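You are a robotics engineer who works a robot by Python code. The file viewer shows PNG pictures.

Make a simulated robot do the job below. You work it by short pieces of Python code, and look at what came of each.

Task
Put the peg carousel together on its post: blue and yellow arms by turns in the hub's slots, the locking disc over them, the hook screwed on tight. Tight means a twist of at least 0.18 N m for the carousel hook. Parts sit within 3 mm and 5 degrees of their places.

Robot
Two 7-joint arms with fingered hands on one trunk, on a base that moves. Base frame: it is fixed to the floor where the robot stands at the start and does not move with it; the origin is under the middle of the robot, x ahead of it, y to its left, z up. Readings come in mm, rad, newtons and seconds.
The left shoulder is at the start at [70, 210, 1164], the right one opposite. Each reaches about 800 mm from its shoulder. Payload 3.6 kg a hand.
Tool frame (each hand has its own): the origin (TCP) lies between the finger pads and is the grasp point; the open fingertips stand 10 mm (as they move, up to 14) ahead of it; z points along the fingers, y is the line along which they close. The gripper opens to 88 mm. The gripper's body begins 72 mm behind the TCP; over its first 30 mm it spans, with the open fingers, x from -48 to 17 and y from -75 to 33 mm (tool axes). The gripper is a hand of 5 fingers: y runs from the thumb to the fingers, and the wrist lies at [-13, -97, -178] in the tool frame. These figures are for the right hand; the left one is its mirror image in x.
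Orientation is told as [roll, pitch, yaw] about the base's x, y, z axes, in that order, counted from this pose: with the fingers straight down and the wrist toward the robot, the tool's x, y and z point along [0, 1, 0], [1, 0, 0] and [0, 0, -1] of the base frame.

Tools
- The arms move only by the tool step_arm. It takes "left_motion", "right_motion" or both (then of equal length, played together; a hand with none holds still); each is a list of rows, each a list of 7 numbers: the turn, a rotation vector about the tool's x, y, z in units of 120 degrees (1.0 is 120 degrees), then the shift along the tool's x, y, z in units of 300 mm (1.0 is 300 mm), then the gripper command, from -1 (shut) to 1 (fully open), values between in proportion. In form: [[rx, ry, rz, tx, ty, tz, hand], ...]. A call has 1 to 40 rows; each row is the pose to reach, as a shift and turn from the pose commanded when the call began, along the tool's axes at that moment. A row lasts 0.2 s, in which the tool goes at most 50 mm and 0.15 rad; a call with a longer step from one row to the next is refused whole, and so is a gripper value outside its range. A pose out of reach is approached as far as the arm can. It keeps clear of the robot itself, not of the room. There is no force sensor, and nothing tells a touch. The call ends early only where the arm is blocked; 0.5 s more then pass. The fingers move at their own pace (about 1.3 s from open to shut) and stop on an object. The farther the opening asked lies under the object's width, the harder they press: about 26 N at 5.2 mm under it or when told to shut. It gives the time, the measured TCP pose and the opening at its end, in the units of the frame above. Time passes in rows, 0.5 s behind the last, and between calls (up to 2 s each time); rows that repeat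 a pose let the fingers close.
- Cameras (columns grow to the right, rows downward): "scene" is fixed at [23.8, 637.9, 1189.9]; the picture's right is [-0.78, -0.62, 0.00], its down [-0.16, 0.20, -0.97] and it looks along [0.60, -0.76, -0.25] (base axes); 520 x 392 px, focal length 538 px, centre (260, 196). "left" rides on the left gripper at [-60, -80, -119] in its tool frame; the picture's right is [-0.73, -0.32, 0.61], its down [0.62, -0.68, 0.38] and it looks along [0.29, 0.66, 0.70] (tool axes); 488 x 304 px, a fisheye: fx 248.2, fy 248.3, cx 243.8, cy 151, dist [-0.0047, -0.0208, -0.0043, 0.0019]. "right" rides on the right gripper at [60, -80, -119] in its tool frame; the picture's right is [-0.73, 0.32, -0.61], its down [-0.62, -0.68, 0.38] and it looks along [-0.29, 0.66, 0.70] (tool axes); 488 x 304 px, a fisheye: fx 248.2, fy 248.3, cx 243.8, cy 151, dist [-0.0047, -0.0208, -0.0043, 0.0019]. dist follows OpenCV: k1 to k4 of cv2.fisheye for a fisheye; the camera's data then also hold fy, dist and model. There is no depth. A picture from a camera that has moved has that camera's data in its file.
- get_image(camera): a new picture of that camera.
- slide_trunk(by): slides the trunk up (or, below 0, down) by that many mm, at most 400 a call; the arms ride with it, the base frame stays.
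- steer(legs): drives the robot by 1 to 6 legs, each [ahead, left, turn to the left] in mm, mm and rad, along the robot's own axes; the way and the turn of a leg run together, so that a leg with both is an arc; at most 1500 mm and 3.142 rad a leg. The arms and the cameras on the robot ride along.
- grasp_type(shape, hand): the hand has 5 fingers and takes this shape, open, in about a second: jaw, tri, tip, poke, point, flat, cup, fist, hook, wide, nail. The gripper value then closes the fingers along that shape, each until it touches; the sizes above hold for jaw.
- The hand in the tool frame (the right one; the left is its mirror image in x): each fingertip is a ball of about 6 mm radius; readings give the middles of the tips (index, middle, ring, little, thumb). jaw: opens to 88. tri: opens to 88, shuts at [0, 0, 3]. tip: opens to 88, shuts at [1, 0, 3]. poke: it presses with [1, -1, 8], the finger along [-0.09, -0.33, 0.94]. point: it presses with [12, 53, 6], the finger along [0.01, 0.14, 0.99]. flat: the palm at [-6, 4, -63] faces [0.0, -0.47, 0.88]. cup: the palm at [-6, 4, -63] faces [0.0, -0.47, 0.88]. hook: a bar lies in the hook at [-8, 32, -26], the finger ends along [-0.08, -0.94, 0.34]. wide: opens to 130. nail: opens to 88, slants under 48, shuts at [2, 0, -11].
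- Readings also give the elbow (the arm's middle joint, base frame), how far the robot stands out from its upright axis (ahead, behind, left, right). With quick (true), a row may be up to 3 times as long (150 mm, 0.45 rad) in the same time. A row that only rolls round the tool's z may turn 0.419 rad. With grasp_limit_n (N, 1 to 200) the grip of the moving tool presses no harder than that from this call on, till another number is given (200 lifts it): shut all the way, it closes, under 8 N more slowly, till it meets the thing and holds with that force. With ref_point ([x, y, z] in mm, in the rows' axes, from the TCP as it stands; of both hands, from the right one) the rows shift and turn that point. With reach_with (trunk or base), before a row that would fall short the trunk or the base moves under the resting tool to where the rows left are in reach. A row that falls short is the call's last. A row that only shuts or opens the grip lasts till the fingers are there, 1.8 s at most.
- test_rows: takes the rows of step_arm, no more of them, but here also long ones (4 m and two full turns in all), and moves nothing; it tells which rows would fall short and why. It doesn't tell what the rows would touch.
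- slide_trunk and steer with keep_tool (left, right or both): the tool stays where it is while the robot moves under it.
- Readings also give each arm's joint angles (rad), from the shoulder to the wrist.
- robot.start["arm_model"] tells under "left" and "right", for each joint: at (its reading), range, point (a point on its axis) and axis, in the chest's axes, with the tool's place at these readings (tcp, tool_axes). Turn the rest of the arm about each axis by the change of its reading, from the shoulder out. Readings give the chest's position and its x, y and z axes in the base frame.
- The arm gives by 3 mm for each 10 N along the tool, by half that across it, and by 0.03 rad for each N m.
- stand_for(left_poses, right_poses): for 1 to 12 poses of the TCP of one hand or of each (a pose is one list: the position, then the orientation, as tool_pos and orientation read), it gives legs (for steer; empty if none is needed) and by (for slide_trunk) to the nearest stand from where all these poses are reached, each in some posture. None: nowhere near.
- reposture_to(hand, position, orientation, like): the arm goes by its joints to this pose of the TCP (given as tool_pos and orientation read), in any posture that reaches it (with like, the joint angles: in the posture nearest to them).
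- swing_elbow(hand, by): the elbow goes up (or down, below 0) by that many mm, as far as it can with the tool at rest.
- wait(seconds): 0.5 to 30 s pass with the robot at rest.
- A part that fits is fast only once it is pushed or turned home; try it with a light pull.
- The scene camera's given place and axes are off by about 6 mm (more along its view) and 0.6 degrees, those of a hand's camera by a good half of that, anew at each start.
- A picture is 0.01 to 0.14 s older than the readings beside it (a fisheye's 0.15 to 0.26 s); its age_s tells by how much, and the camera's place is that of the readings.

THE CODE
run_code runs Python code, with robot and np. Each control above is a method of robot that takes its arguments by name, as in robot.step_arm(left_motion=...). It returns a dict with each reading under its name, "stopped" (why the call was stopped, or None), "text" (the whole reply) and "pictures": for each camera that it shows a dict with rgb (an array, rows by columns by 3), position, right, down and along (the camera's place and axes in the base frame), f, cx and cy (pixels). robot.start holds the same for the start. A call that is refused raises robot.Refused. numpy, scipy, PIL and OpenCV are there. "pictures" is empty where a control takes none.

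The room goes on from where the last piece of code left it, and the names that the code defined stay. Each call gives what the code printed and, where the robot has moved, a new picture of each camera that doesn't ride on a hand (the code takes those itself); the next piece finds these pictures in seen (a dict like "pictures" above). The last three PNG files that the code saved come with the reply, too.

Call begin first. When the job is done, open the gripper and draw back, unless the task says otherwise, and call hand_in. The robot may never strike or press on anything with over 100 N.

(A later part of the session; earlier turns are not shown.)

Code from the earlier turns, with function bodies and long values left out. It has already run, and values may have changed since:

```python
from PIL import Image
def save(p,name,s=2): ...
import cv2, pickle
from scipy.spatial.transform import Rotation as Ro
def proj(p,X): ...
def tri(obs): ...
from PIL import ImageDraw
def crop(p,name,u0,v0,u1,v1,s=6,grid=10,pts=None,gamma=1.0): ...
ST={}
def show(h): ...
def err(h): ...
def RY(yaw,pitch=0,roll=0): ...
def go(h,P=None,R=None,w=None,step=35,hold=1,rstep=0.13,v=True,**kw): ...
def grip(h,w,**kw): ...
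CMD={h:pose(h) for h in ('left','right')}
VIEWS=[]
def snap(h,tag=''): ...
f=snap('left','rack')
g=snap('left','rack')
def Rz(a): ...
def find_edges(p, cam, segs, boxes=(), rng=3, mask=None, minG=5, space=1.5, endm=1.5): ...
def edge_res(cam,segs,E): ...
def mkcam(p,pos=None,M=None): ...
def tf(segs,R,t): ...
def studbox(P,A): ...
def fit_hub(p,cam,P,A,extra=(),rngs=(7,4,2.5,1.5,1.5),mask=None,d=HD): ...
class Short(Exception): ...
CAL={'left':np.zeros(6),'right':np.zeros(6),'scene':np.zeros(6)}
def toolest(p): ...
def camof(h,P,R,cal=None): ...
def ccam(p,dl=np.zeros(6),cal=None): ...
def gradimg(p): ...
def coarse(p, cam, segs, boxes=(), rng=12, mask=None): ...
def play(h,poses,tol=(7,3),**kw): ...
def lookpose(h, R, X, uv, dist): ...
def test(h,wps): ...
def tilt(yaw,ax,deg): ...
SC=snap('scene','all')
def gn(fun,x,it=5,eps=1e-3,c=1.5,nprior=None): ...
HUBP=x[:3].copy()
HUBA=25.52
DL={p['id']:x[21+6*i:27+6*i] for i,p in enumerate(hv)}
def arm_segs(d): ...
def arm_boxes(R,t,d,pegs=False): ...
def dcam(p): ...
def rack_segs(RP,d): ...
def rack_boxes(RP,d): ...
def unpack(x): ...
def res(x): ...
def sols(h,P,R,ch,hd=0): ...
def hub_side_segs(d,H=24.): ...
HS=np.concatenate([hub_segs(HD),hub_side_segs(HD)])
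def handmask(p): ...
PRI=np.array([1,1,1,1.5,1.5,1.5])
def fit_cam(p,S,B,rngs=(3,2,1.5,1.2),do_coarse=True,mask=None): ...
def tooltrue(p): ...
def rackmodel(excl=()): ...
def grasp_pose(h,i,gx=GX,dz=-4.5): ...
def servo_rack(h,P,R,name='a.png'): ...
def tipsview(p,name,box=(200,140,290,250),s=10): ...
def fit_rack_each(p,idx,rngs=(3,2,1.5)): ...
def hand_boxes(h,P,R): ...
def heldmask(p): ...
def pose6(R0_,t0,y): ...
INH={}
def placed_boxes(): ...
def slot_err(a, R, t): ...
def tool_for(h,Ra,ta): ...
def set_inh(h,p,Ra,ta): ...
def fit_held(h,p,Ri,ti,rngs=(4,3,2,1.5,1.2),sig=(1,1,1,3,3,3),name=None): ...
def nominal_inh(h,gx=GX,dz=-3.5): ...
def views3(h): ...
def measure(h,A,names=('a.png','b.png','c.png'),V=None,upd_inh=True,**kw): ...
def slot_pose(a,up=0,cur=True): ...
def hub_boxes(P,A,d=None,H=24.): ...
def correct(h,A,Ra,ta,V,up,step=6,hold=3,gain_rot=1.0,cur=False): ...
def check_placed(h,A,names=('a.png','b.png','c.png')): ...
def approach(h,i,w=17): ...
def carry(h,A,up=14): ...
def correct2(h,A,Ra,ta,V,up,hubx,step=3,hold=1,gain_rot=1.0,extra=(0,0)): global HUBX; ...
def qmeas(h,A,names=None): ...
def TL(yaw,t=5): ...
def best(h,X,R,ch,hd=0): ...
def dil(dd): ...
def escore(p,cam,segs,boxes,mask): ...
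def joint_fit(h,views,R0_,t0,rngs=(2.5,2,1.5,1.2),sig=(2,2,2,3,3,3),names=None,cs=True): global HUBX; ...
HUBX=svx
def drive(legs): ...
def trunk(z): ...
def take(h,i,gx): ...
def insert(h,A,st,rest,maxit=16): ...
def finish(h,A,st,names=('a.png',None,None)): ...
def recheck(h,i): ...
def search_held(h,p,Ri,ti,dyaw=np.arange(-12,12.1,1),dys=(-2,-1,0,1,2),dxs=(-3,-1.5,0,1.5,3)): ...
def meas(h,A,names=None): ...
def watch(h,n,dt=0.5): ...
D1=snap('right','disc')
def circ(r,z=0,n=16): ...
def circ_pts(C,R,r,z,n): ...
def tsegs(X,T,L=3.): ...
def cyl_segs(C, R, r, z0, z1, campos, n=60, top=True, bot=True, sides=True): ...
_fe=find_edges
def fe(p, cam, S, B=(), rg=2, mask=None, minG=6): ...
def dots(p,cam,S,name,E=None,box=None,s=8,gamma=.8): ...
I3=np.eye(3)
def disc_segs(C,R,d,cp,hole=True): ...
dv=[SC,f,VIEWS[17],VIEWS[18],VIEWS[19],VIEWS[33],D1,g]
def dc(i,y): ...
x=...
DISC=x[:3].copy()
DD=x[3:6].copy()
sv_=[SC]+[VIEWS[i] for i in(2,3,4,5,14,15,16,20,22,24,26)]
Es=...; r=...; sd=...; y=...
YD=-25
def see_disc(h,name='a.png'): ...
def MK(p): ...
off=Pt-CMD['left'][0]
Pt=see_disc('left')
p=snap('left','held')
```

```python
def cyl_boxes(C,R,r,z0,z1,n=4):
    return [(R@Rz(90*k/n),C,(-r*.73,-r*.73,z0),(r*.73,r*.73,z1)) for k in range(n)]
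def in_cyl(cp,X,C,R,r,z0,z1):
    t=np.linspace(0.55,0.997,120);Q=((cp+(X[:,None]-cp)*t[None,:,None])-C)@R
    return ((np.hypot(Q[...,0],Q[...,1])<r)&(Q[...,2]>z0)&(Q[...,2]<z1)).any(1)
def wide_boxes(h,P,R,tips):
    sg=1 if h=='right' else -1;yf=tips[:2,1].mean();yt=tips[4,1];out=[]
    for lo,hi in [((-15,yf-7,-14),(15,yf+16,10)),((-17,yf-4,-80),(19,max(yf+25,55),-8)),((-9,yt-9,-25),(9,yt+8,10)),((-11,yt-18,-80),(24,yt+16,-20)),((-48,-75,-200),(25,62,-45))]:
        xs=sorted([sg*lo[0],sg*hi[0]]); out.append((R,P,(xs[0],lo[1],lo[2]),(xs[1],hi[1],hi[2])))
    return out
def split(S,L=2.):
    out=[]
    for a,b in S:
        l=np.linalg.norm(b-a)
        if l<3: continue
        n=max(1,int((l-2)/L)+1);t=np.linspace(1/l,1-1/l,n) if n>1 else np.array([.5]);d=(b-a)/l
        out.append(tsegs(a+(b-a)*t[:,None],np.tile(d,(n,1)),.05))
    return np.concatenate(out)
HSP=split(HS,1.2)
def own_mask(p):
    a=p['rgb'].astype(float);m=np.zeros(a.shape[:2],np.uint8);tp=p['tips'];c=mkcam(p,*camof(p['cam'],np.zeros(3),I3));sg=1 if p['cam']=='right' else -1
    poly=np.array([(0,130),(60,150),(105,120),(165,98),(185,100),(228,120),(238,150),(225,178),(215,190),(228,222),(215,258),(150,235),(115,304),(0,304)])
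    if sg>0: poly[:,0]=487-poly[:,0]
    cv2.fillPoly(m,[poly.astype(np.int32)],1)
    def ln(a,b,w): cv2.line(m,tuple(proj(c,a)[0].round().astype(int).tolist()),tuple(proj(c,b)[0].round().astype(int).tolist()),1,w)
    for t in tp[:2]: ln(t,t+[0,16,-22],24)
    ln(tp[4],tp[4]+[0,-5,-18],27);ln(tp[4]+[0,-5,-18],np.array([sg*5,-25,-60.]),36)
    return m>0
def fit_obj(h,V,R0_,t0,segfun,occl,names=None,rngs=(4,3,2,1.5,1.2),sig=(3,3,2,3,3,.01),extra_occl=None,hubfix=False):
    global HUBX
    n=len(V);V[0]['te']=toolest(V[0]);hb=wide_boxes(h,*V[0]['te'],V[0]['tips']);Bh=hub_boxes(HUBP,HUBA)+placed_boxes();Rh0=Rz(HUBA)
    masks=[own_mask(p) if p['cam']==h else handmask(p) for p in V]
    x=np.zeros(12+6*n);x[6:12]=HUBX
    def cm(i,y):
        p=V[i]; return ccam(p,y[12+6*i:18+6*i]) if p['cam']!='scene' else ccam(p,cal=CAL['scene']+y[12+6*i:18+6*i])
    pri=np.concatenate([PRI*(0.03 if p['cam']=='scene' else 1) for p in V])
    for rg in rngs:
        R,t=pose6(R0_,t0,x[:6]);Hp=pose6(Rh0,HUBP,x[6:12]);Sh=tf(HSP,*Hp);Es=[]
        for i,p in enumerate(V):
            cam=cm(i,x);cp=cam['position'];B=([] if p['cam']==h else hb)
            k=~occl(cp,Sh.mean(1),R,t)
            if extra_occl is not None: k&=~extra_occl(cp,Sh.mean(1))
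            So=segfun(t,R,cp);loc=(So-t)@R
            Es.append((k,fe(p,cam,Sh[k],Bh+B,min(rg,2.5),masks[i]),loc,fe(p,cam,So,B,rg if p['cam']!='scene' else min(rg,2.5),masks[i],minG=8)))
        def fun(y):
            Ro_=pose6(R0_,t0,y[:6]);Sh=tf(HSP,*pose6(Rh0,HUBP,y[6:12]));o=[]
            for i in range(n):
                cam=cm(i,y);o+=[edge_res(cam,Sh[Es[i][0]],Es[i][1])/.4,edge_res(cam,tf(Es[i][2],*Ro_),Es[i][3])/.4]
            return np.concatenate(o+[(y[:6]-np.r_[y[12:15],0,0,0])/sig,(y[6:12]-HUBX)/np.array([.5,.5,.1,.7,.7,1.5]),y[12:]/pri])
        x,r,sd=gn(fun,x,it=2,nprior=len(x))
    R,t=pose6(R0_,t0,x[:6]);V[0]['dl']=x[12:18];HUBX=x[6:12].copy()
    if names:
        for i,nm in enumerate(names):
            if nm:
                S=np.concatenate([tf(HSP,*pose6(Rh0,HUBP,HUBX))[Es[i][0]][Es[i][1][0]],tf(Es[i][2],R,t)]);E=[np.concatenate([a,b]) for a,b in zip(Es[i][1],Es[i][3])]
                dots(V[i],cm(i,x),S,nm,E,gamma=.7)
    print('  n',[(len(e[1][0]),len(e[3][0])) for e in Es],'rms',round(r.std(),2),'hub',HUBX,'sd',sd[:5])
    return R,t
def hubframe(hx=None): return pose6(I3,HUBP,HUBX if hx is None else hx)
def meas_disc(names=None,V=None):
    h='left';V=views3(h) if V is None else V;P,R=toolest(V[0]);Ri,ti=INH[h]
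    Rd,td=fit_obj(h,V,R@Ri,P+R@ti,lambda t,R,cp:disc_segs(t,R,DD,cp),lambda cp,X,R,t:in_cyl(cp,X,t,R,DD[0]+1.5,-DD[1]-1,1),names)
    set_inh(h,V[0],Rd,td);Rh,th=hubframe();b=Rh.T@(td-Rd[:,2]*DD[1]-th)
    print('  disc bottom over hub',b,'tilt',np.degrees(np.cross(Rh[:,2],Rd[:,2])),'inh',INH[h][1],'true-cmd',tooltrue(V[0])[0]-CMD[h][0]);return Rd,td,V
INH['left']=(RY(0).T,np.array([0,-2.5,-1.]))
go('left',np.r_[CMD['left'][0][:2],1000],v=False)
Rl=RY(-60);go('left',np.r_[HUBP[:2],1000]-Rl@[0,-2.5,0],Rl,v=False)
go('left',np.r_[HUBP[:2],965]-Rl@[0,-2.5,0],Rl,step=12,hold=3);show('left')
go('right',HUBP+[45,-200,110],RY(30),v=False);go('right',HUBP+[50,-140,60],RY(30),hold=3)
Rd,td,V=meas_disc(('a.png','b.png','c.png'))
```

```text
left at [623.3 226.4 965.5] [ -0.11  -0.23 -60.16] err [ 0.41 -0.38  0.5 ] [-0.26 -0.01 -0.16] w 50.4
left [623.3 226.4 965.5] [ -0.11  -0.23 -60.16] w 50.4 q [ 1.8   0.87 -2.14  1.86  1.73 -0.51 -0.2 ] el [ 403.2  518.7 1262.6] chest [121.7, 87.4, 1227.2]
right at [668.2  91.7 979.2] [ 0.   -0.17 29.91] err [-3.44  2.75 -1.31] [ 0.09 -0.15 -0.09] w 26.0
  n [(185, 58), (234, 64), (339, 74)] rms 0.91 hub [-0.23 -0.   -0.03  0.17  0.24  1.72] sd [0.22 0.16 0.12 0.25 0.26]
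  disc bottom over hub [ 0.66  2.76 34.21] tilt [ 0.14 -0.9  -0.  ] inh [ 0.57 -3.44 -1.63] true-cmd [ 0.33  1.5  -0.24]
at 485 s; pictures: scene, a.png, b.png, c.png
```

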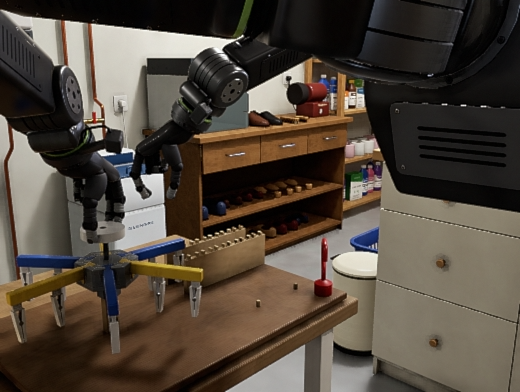

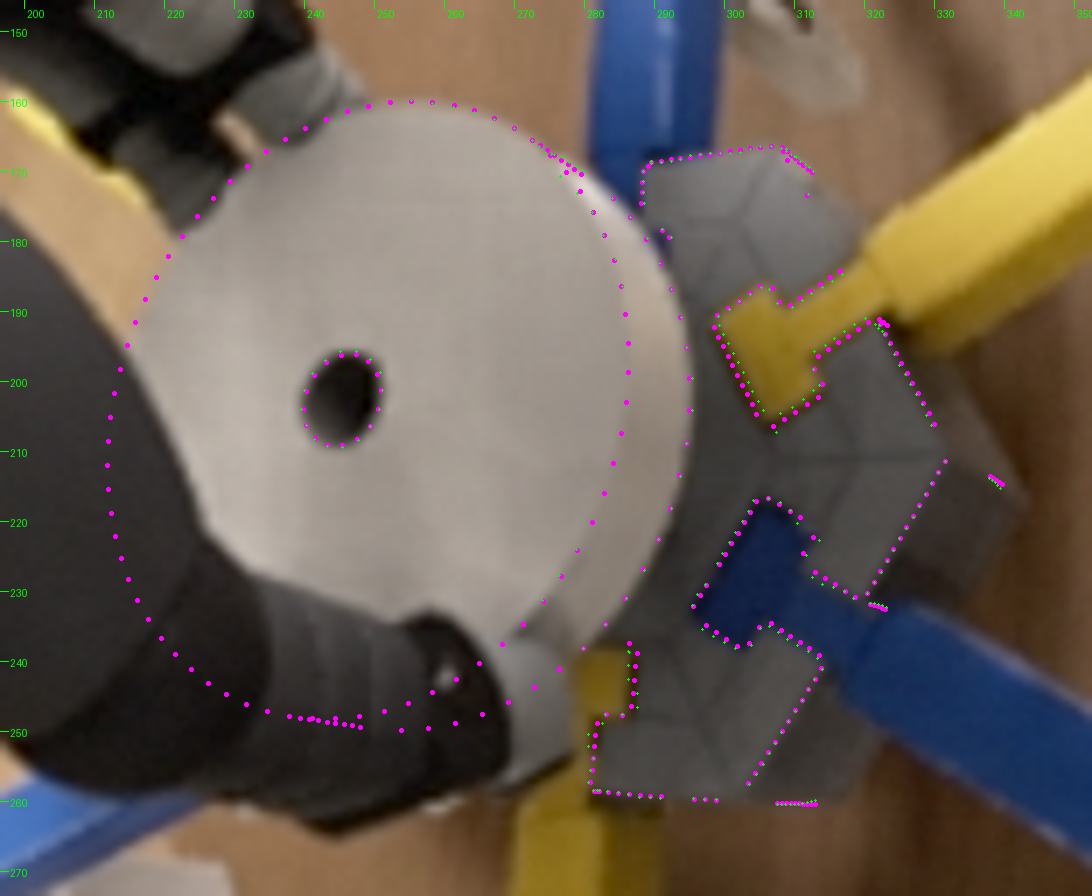

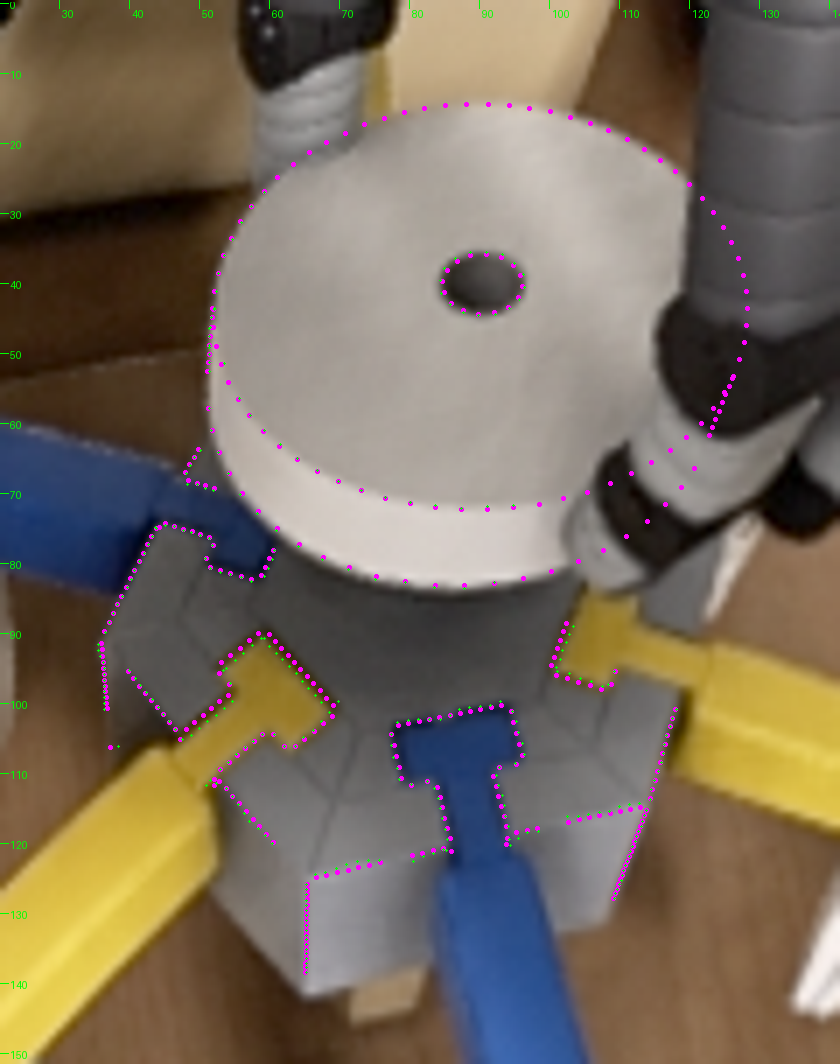

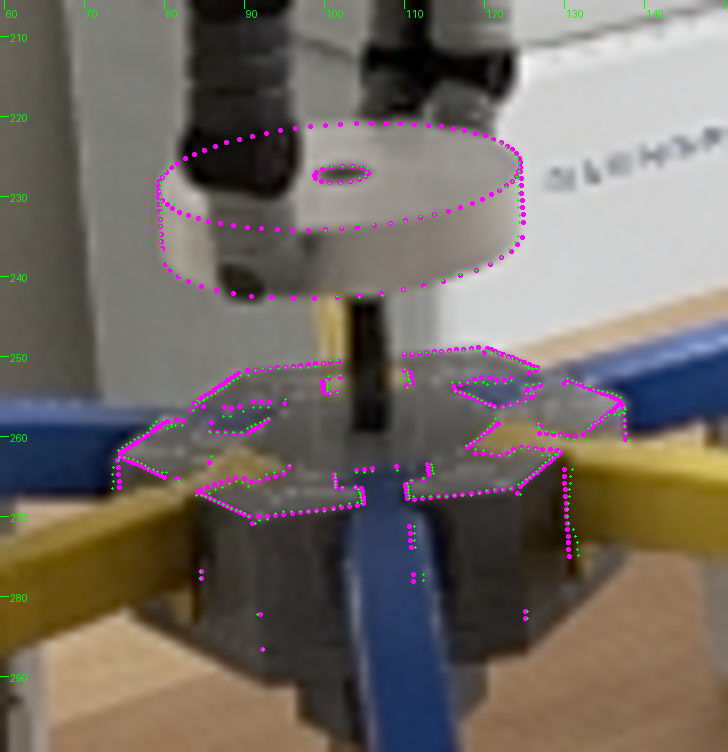

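```python
def aim_axis(h,Rd,bot,V,z,rest,step=3,hold=2,g=1.):
    # bring the part's bottom centre to height z on the hub's axis, its axis upright
    Rh,th=hubframe(rest);Pt,Rt=tooltrue(V[0]);Q=Ro.from_rotvec(np.cross(Rd[:,2],Rh[:,2])*g).as_matrix()
    Pn=th+Rh[:,2]*z+Q@(Pt-bot);Pc,Rc=V[0]['cmd']
    go(h,Pc+Pn-Pt,Q@Rc,step=step,hold=hold,v=False)
REST=HUBX.copy()
def dstep(z,names=None,g=1.):
    global Rd,td,V
    aim_axis('left',Rd,td-Rd[:,2]*DD[1],V,z,REST,g=g);Rd,td,V=meas_disc(names);Rh,th=hubframe();return Rh.T@(td-Rd[:,2]*DD[1]-th)
b=dstep(29)
if np.hypot(*b[:2])>0.7: b=dstep(28)
b=dstep(23,('a.png','b.png','c.png'))
```

```text
n [(154, 56), (206, 64), (335, 69)] rms 0.87 hub [-0.21 -0.1  -0.06  0.2   0.26  1.82] sd [0.22 0.16 0.13 0.27 0.27]
  disc bottom over hub [ 0.26 -0.52 29.06] tilt [ 0.41 -0.08 -0.  ] inh [ 1.2  -3.42 -1.68] true-cmd [ 0.07  0.48 -0.26]
  n [(86, 56), (177, 64), (287, 64)] rms 0.83 hub [-0.17  0.02 -0.06  0.32 -0.08  1.91] sd [0.23 0.17 0.13 0.29 0.31]
  disc bottom over hub [-0.82  0.01 22.13] tilt [-0.3  -0.56 -0.  ] inh [ 0.48 -3.73 -1.81] true-cmd [-0.23  0.55 -1.3 ]
at 488 s; pictures: scene, a.png, b.png, c.png
```

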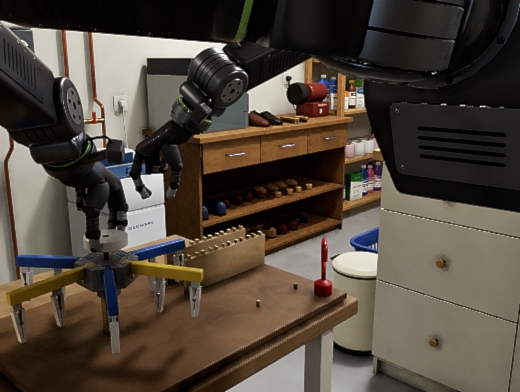

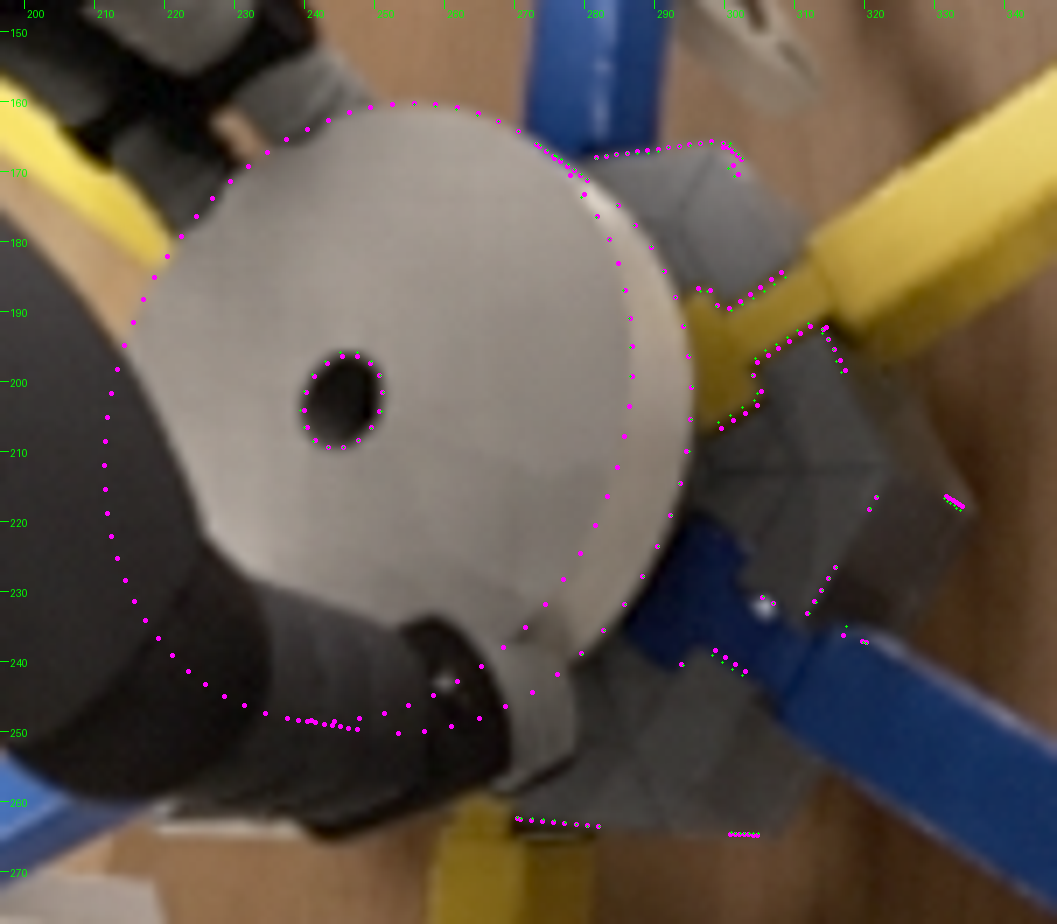

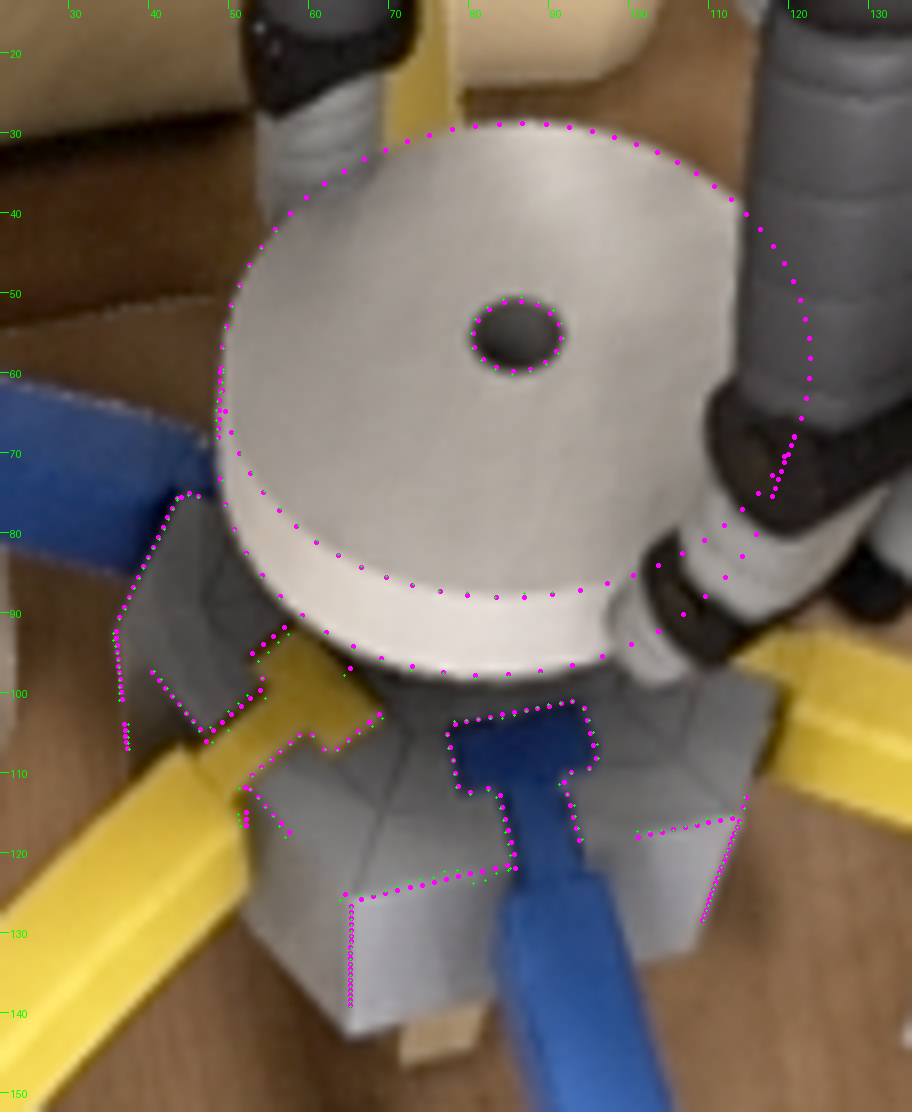

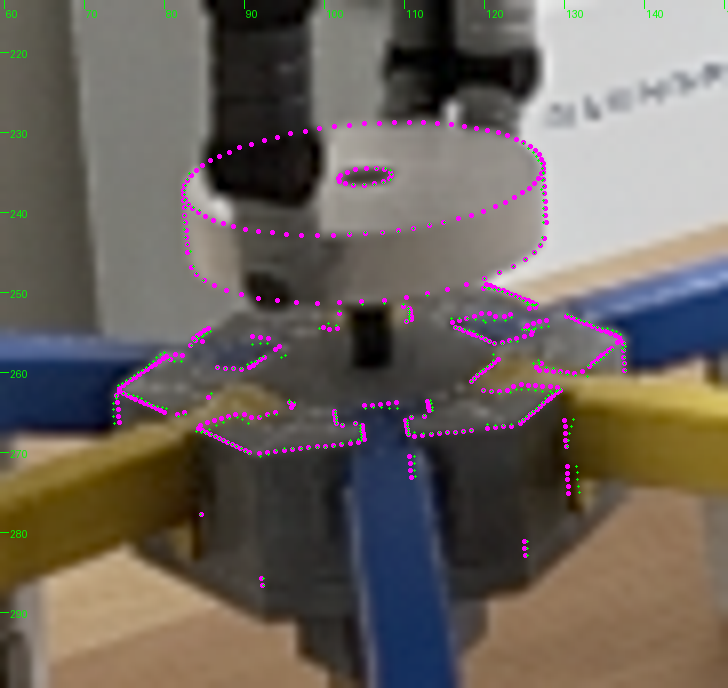

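```python
for z in (15,7,0.8):
    b=dstep(z,('a.png','b.png','c.png') if z<1 else None,g=.5)
    if b[2]>z+2.5: print('held up');break
```

```text
n [(61, 54), (152, 63), (211, 69)] rms 0.83 hub [ 0.31  0.08 -0.01 -0.46 -0.05  1.52] sd [0.24 0.18 0.14 0.29 0.31]
  disc bottom over hub [ 0.69  0.92 15.04] tilt [ 0.2  -0.05  0.  ] inh [ 0.3  -3.64 -1.69] true-cmd [ 1.03  1.98 -1.13]
  n [(60, 49), (105, 56), (120, 67)] rms 0.75 hub [ 0.39  0.06  0.03 -0.13 -0.79  1.6 ] sd [0.25 0.18 0.15 0.3  0.34]
  disc bottom over hub [-0.44 -0.81  7.12] tilt [-0.23  0.5  -0.  ] inh [ 1.07 -3.47 -1.16] true-cmd [ 0.3   1.08 -0.4 ]
  n [(60, 45), (102, 55), (119, 69)] rms 0.71 hub [-0.08 -0.51  0.03  0.   -0.85  1.29] sd [0.25 0.18 0.15 0.33 0.38]
  disc bottom over hub [-0.64 -0.25  0.94] tilt [0.33 1.01 0.01] inh [ 0.65 -3.46 -1.14] true-cmd [ 0.19  0.45 -0.21]
at 492 s; pictures: scene, a.png, b.png, c.png
```

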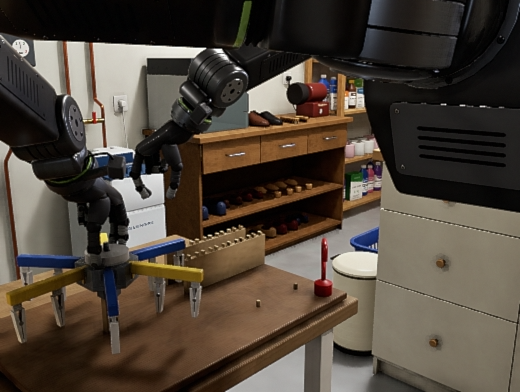

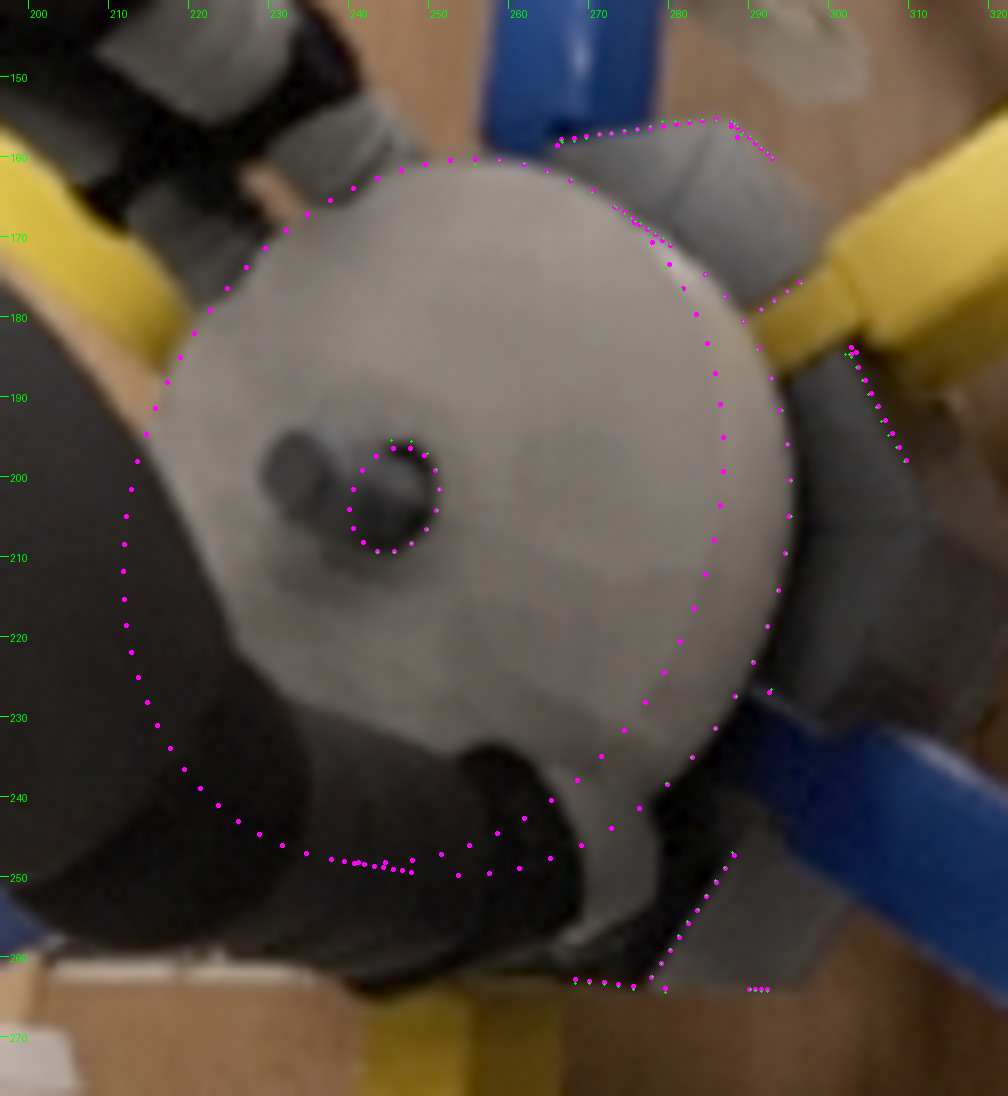

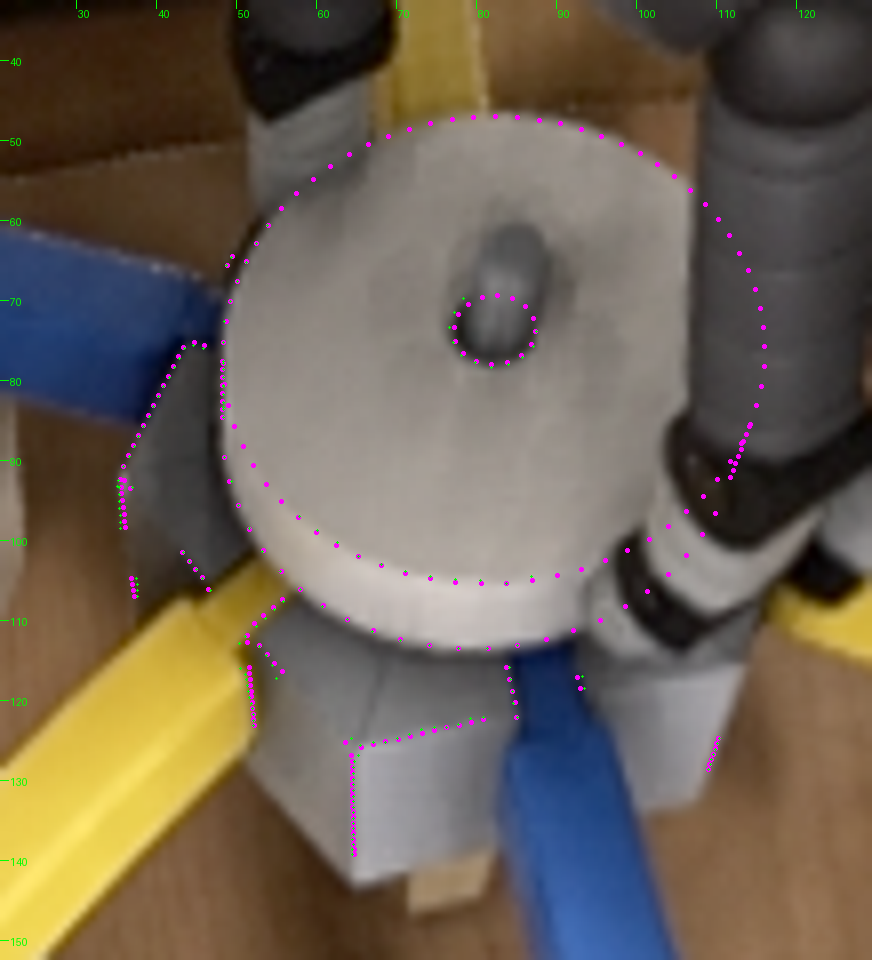

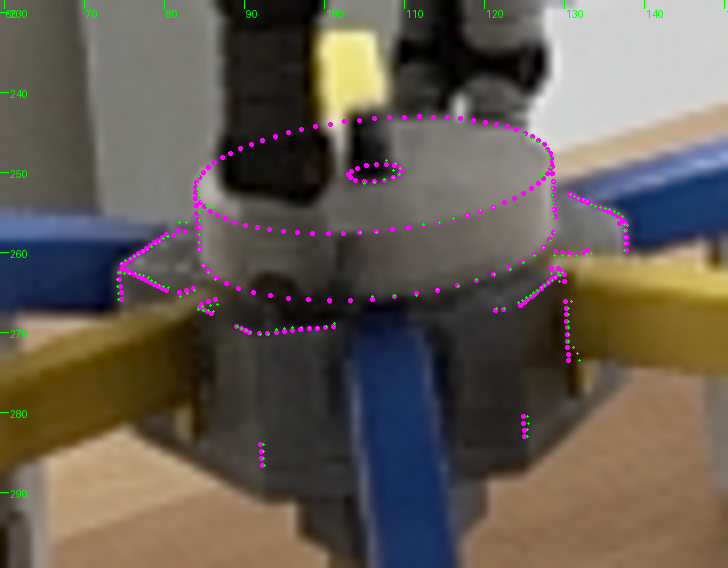

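```python
go('left',CMD['left'][0]+[0,0,-0.6],v=False);grip('left',72)
go('left',CMD['left'][0]+[0,0,60],step=10,hold=2)
V=views3('left');Rd,td=fit_obj('left',V,I3,HUBP+[0,0,DD[1]],lambda t,R,cp:disc_segs(t,R,DD,cp),lambda cp,X,R,t:in_cyl(cp,X,t,R,DD[0]+1.5,-DD[1]-1,1),('a.png',None,None))
Rh,th=hubframe();print('disc',Rh.T@(td-Rd[:,2]*DD[1]-th),np.degrees(np.cross(Rh[:,2],Rd[:,2])))
go('left',[620,340,1060],RY(-40))
go('right',[560,-60,1030],RY(60),v=False);go('right',[500,-130,960],RY(60),hold=3);show('right');H1=snap('right','hook')
go('right',[540,-50,960],RY(110),hold=3);show('right');H2=snap('right','hook')
save(H1,'b.png');save(H2,'c.png')
```

```text
left at [622.8 224.8 931.4] [ -1.66   0.46 -60.1 ] err [ 0.91  0.47 -0.2 ] [-0.39 -0.16 -0.1 ] w 73.1
left at [621.9 225.9 990.3] [ -1.66   0.46 -60.1 ] err [ 0.01  1.57 -1.3 ] [-0.39 -0.16 -0.1 ] w 73.1
  n [(127, 95), (168, 111), (120, 110)] rms 0.65 hub [-0.03 -0.3   0.07 -0.26 -0.52  1.47] sd [0.24 0.17 0.11 0.17 0.16]
disc [-0.53 -0.19  0.29] [0.22 0.41 0.  ]
left at [ 620.7  343.2 1057.1] [ -0.4   -0.34 -40.05] err [ 0.7  3.2 -2.9] [-0.53 -0.01 -0.05] w 73.1
right at [ 503.7 -128.4  960.3] [-0.17  0.06 60.22] err [3.7 1.6 0.3] [-0.14 -0.12  0.22] w 26.0
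right [ 503.7 -128.4  960.3] [-0.17  0.06 60.22] w 26.0 q [ 1.83  1.38 -2.17  2.28  1.52 -0.64 -0.23] el [ 267.5 -420.  1227.1] chest [122.0, 88.7, 1224.0]
right at [540.2 -46.7 959.2] [  0.     0.06 110.18] err [ 0.2  3.3 -0.8] [-0.05 -0.02  0.18] w 26.0
right [540.2 -46.7 959.2] [  0.     0.06 110.18] w 26.0 q [ 1.64  0.89 -1.94  1.86  2.17 -0.96 -1.26] el [ 400.5 -346.1 1228.6] chest [121.8, 90.2, 1222.2]
at 503 s; pictures: scene, a.png, b.png, c.png
```

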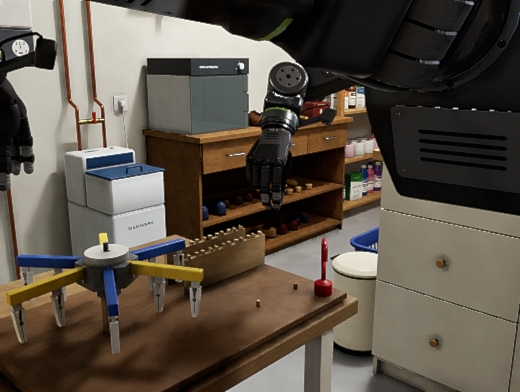

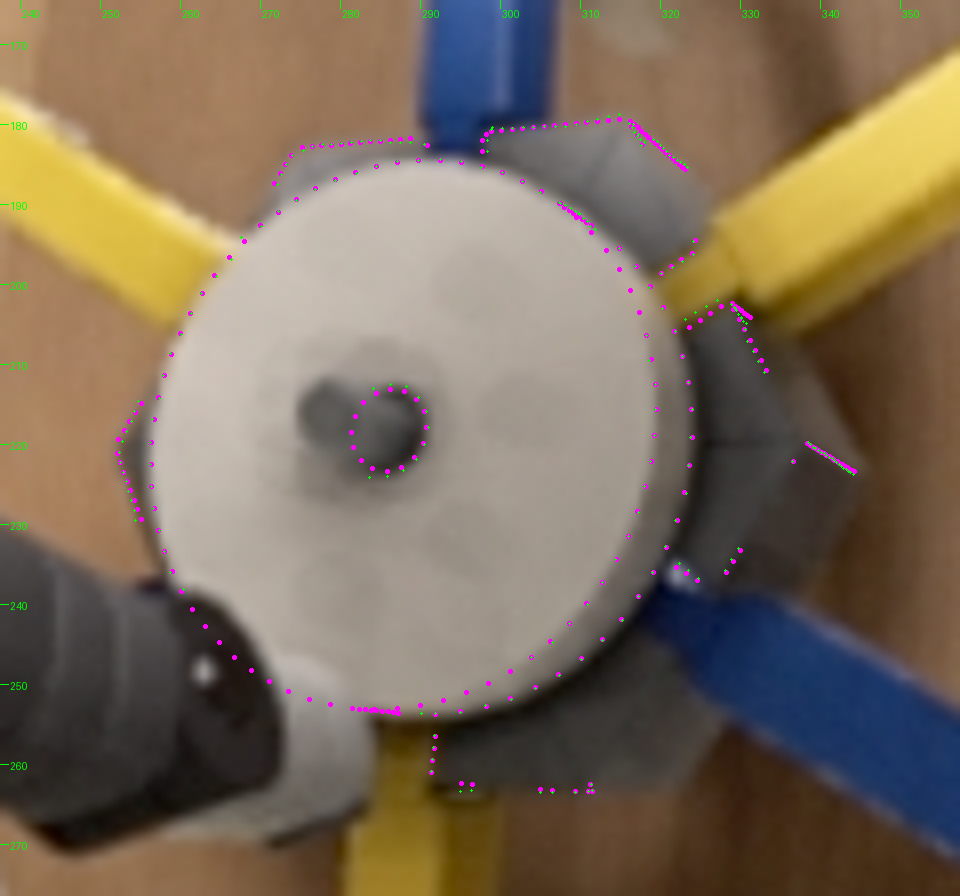

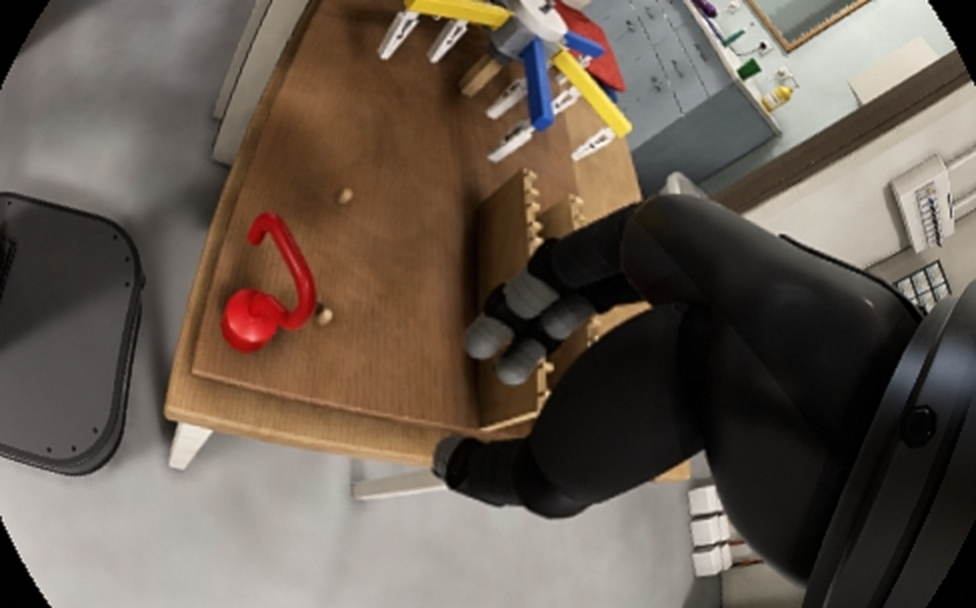

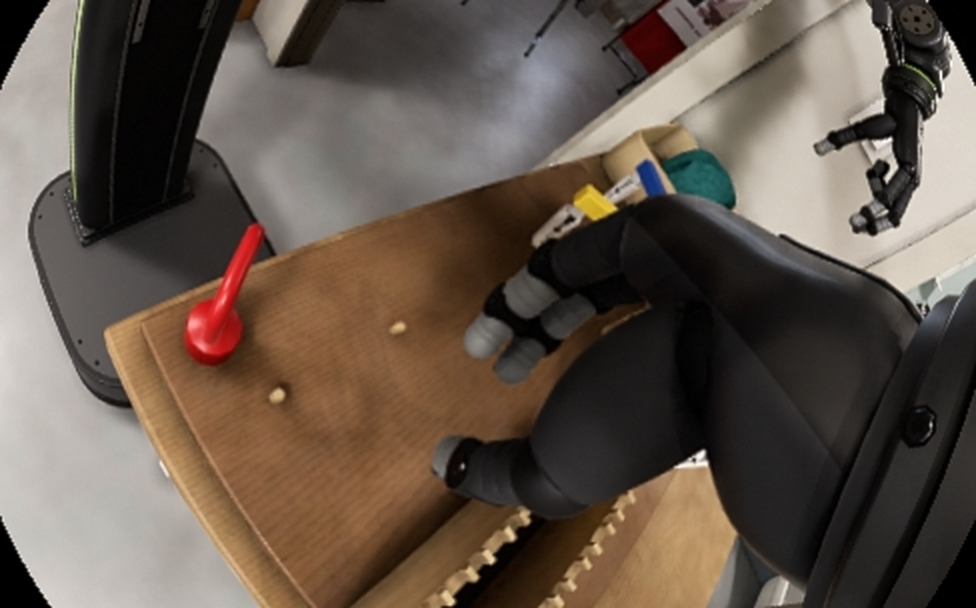

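```python
import inspect
print(H1.keys())
crop(H1,'a.png',70,60,200,200,s=6,gamma=.7)
crop(H2,'b.png',50,60,180,200,s=6,gamma=.7)
crop(seen['scene'],'c.png',280,220,370,310,s=9,gamma=.7)
```

```text
dict_keys(['position', 'right', 'down', 'along', 'f', 'cx', 'cy', 'fy', 'dist', 'model', 'age_s', 'rgb', 'cam', 'tag', 'tp', 'tR', 'cmd', 'tips', 'q', 'id'])
at 503 s; pictures: a.png, b.png, c.png
```

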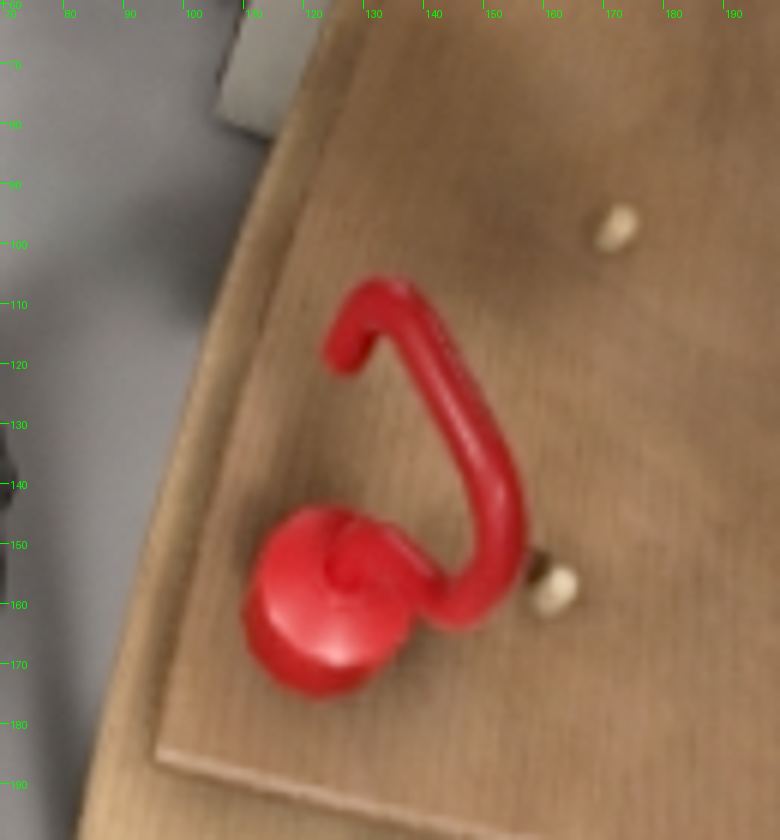

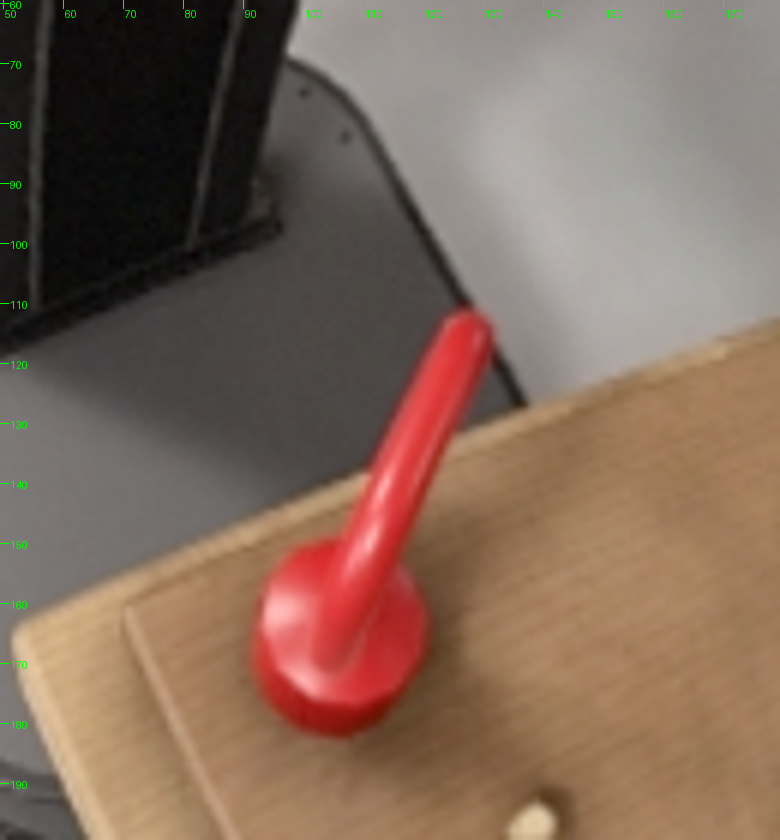

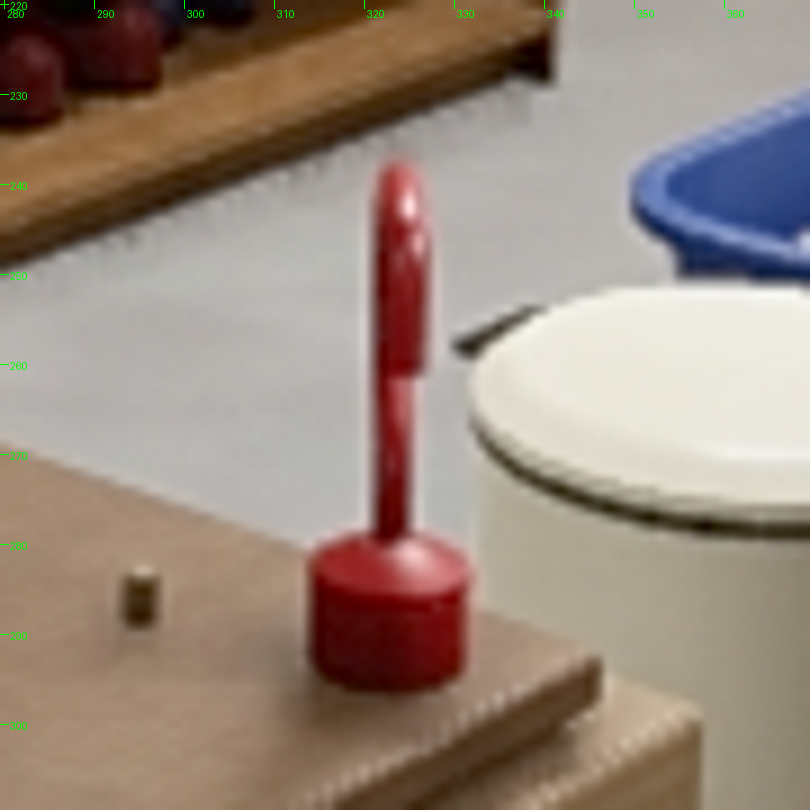

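```python
print(test('right',[((540,-47,1000),RY(110)),((430,-150,1000),RY(25)),((425,-150,890),RY(25))]))
print(sols('right',(425,-150,890),RY(25),np.array(ST['chest_position']) if 'chest_position' in ST else None))
print([k for k in ST.keys()])
```

```text
right hand would fall short: row 2, 3 (row 2: joint 4 at its end (1 is at the shoulder); short by 44.0 mm and 0.436 rad; the last pose is in reach with the trunk moved by 50.0 mm; with reach_with the robot looks for a place from which the rows are in reach)
right fingertips at the last pose, as now bent (base frame): [[440.0, -133.0, 887.0], [446.0, -146.0, 887.0], [429.0, -169.0, 937.0], [432.0, -179.0, 942.0], [407.0, -156.0, 887.0]]
Traceback (most recent call last):
  File "code90", line 3, in <module>
    print(sols('right',(425,-150,890),RY(25),np.array(ST['chest_position']) if 'chest_position' in ST else None))
          ~~~~^^^^^^^^^^^^^^^^^^^^^^^^^^^^^^^^^^^^^^^^^^^^^^^^^^^^^^^^^^^^^^^^^^^^^^^^^^^^^^^^^^^^^^^^^^^^^^^^^^
  File "code25", line 4, in sols
    Rb=Rz(hd);Q,m,EL=aik(h,Rb.T@(np.array(P)-ch),Rb.T@R,n=120);out=[]
                                 ~~~~~~~~~~~^~~
TypeError: unsupported operand type(s) for -: 'int' and 'NoneType'
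at 503 s; pictures: scene
```

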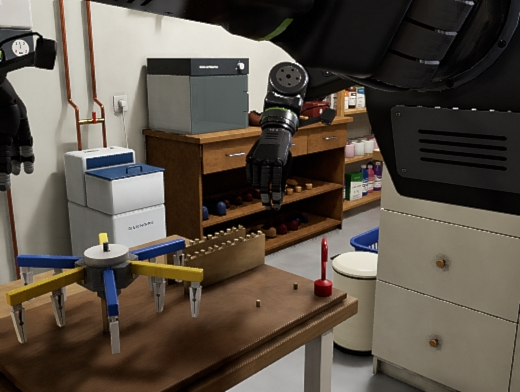

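```python
CH=np.array(ST['chest position'])
HK=np.array([442,-48,816.])
for yaw in (10,25,40,55,70):
    for z in (890,940):
        cam=HK+[-113,-65,0]; P=cam+Rz(yaw)@[80,-60,0];P[2]=z
        print('R',yaw,P.round(),best('right',P,RY(yaw),CH))
for yaw in (-170,-150,-130,-110):
    for z in (890,940):
        cam=HK+[113,65,0]; P=cam+Rz(yaw)@[80,60,0];P[2]=z
        print('L',yaw,P.round(),best('left',P,RY(yaw),CH))
for yaw in (140,160,175,190):
    for z in (890,940):
        cam=HK+[113,65,0]; P=cam+Rz(yaw)@[80,-60,0];P[2]=z
        print('R',yaw,P.round(),best('right',P,RY(yaw),CH))
print([(y,best('right',HK+[0,0,80],RY(y),CH)) for y in range(-20,220,10)])
print([(y,best('right',HUBP+[0,0,90],RY(y),CH)) for y in range(-40,160,10)])
print([(y,best('left',HUBP+[0,0,90],RY(y),CH)) for y in range(-160,90,10)])
```

```text
R 10 [ 418. -158.  890.] None
R 10 [ 418. -158.  940.] None
R 25 [ 427. -134.  890.] None
R 25 [ 427. -134.  940.] None
R 40 [ 429. -108.  890.] None
R 40 [ 429. -108.  940.] None
R 55 [424. -82. 890.] 0.03
R 55 [424. -82. 940.] None
R 70 [413. -58. 890.] 0.06
R 70 [413. -58. 940.] None
L -170 [487. -56. 890.] None
L -170 [487. -56. 940.] None
L -150 [516. -75. 890.] None
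L -150 [516. -75. 940.] None
L -130 [550. -83. 890.] None
L -130 [550. -83. 940.] None
L -110 [584. -79. 890.] 0.34
L -110 [584. -79. 940.] 0.37
R 140 [532. 114. 890.] 0.42
R 140 [532. 114. 940.] 0.39
R 160 [500. 101. 890.] 0.34
R 160 [500. 101. 940.] 0.3
R 175 [481.  84. 890.] 0.28
R 175 [481.  84. 940.] 0.26
R 190 [466.  62. 890.] 0.23
R 190 [466.  62. 940.] 0.22
[(-20, None), (-10, None), (0, None), (10, None), (20, None), (30, None), (40, None), (50, 0.03), (60, 0.08), (70, 0.13), (80, 0.19), (90, 0.24), (100, 0.3), (110, 0.35), (120, 0.41), (130, 0.45), (140, 0.44), (150, 0.36), (160, 0.33), (170, 0.27), (180, 0.24), (190, 0.21), (200, 0.18), (210, 0.16)]
[(-40, None), (-30, None), (-20, None), (-10, None), (0, 0.12), (10, 0.31), (20, 0.38), (30, 0.44), (40, 0.5), (50, 0.53), (60, 0.55), (70, 0.56), (80, 0.54), (90, 0.51), (100, 0.46), (110, 0.39), (120, 0.28), (130, None), (140, None), (150, None)]
[(-160, None), (-150, None), (-140, 0.05), (-130, 0.14), (-120, 0.22), (-110, 0.33), (-100, 0.42), (-90, 0.51), (-80, 0.59), (-70, 0.63), (-60, 0.62), (-50, 0.56), (-40, 0.5), (-30, 0.45), (-20, 0.42), (-10, 0.4), (0, 0.35), (10, 0.28), (20, 0.23), (30, 0.2), (40, 0.18), (50, 0.14), (60, 0.13), (70, 0.1), (80, 0.07)]
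at 503 s; pictures: none, as the robot has not moved
```

```python
go('right',(520,30,980),RY(150))
go('right',(490,70,930),RY(175),hold=2)
H3=snap('right','hook'); 
print(proj(dcam(H3),[HK,HK+[0,0,100]]))
go('right',(500,60,890),RY(175),hold=2)
H4=snap('right','hook'); 
print(proj(dcam(H4),[HK,HK+[0,0,100]]))
save(H3,'a.png');save(H4,'b.png')
```

```text
right at [520.8  33.  979.6] [  0.06  -0.11 150.  ] err [ 0.8  3.  -0.4] [0.01 0.13 0.  ] w 26.0
right at [488.3  74.2 931.3] [ -0.11   0.   174.98] err [-1.7  4.2  1.3] [ 0.11 -0.01 -0.02] w 26.0
[[ 92.25 119.8 ]
 [112.19  51.5 ]]
right at [497.3  62.1 889.9] [ -0.11   0.11 174.98] err [-2.7  2.1 -0.1] [ 0.1  -0.12 -0.02] w 26.0
[[112.97  97.59]
 [152.32   9.84]]
at 508 s; pictures: scene, a.png, b.png
```

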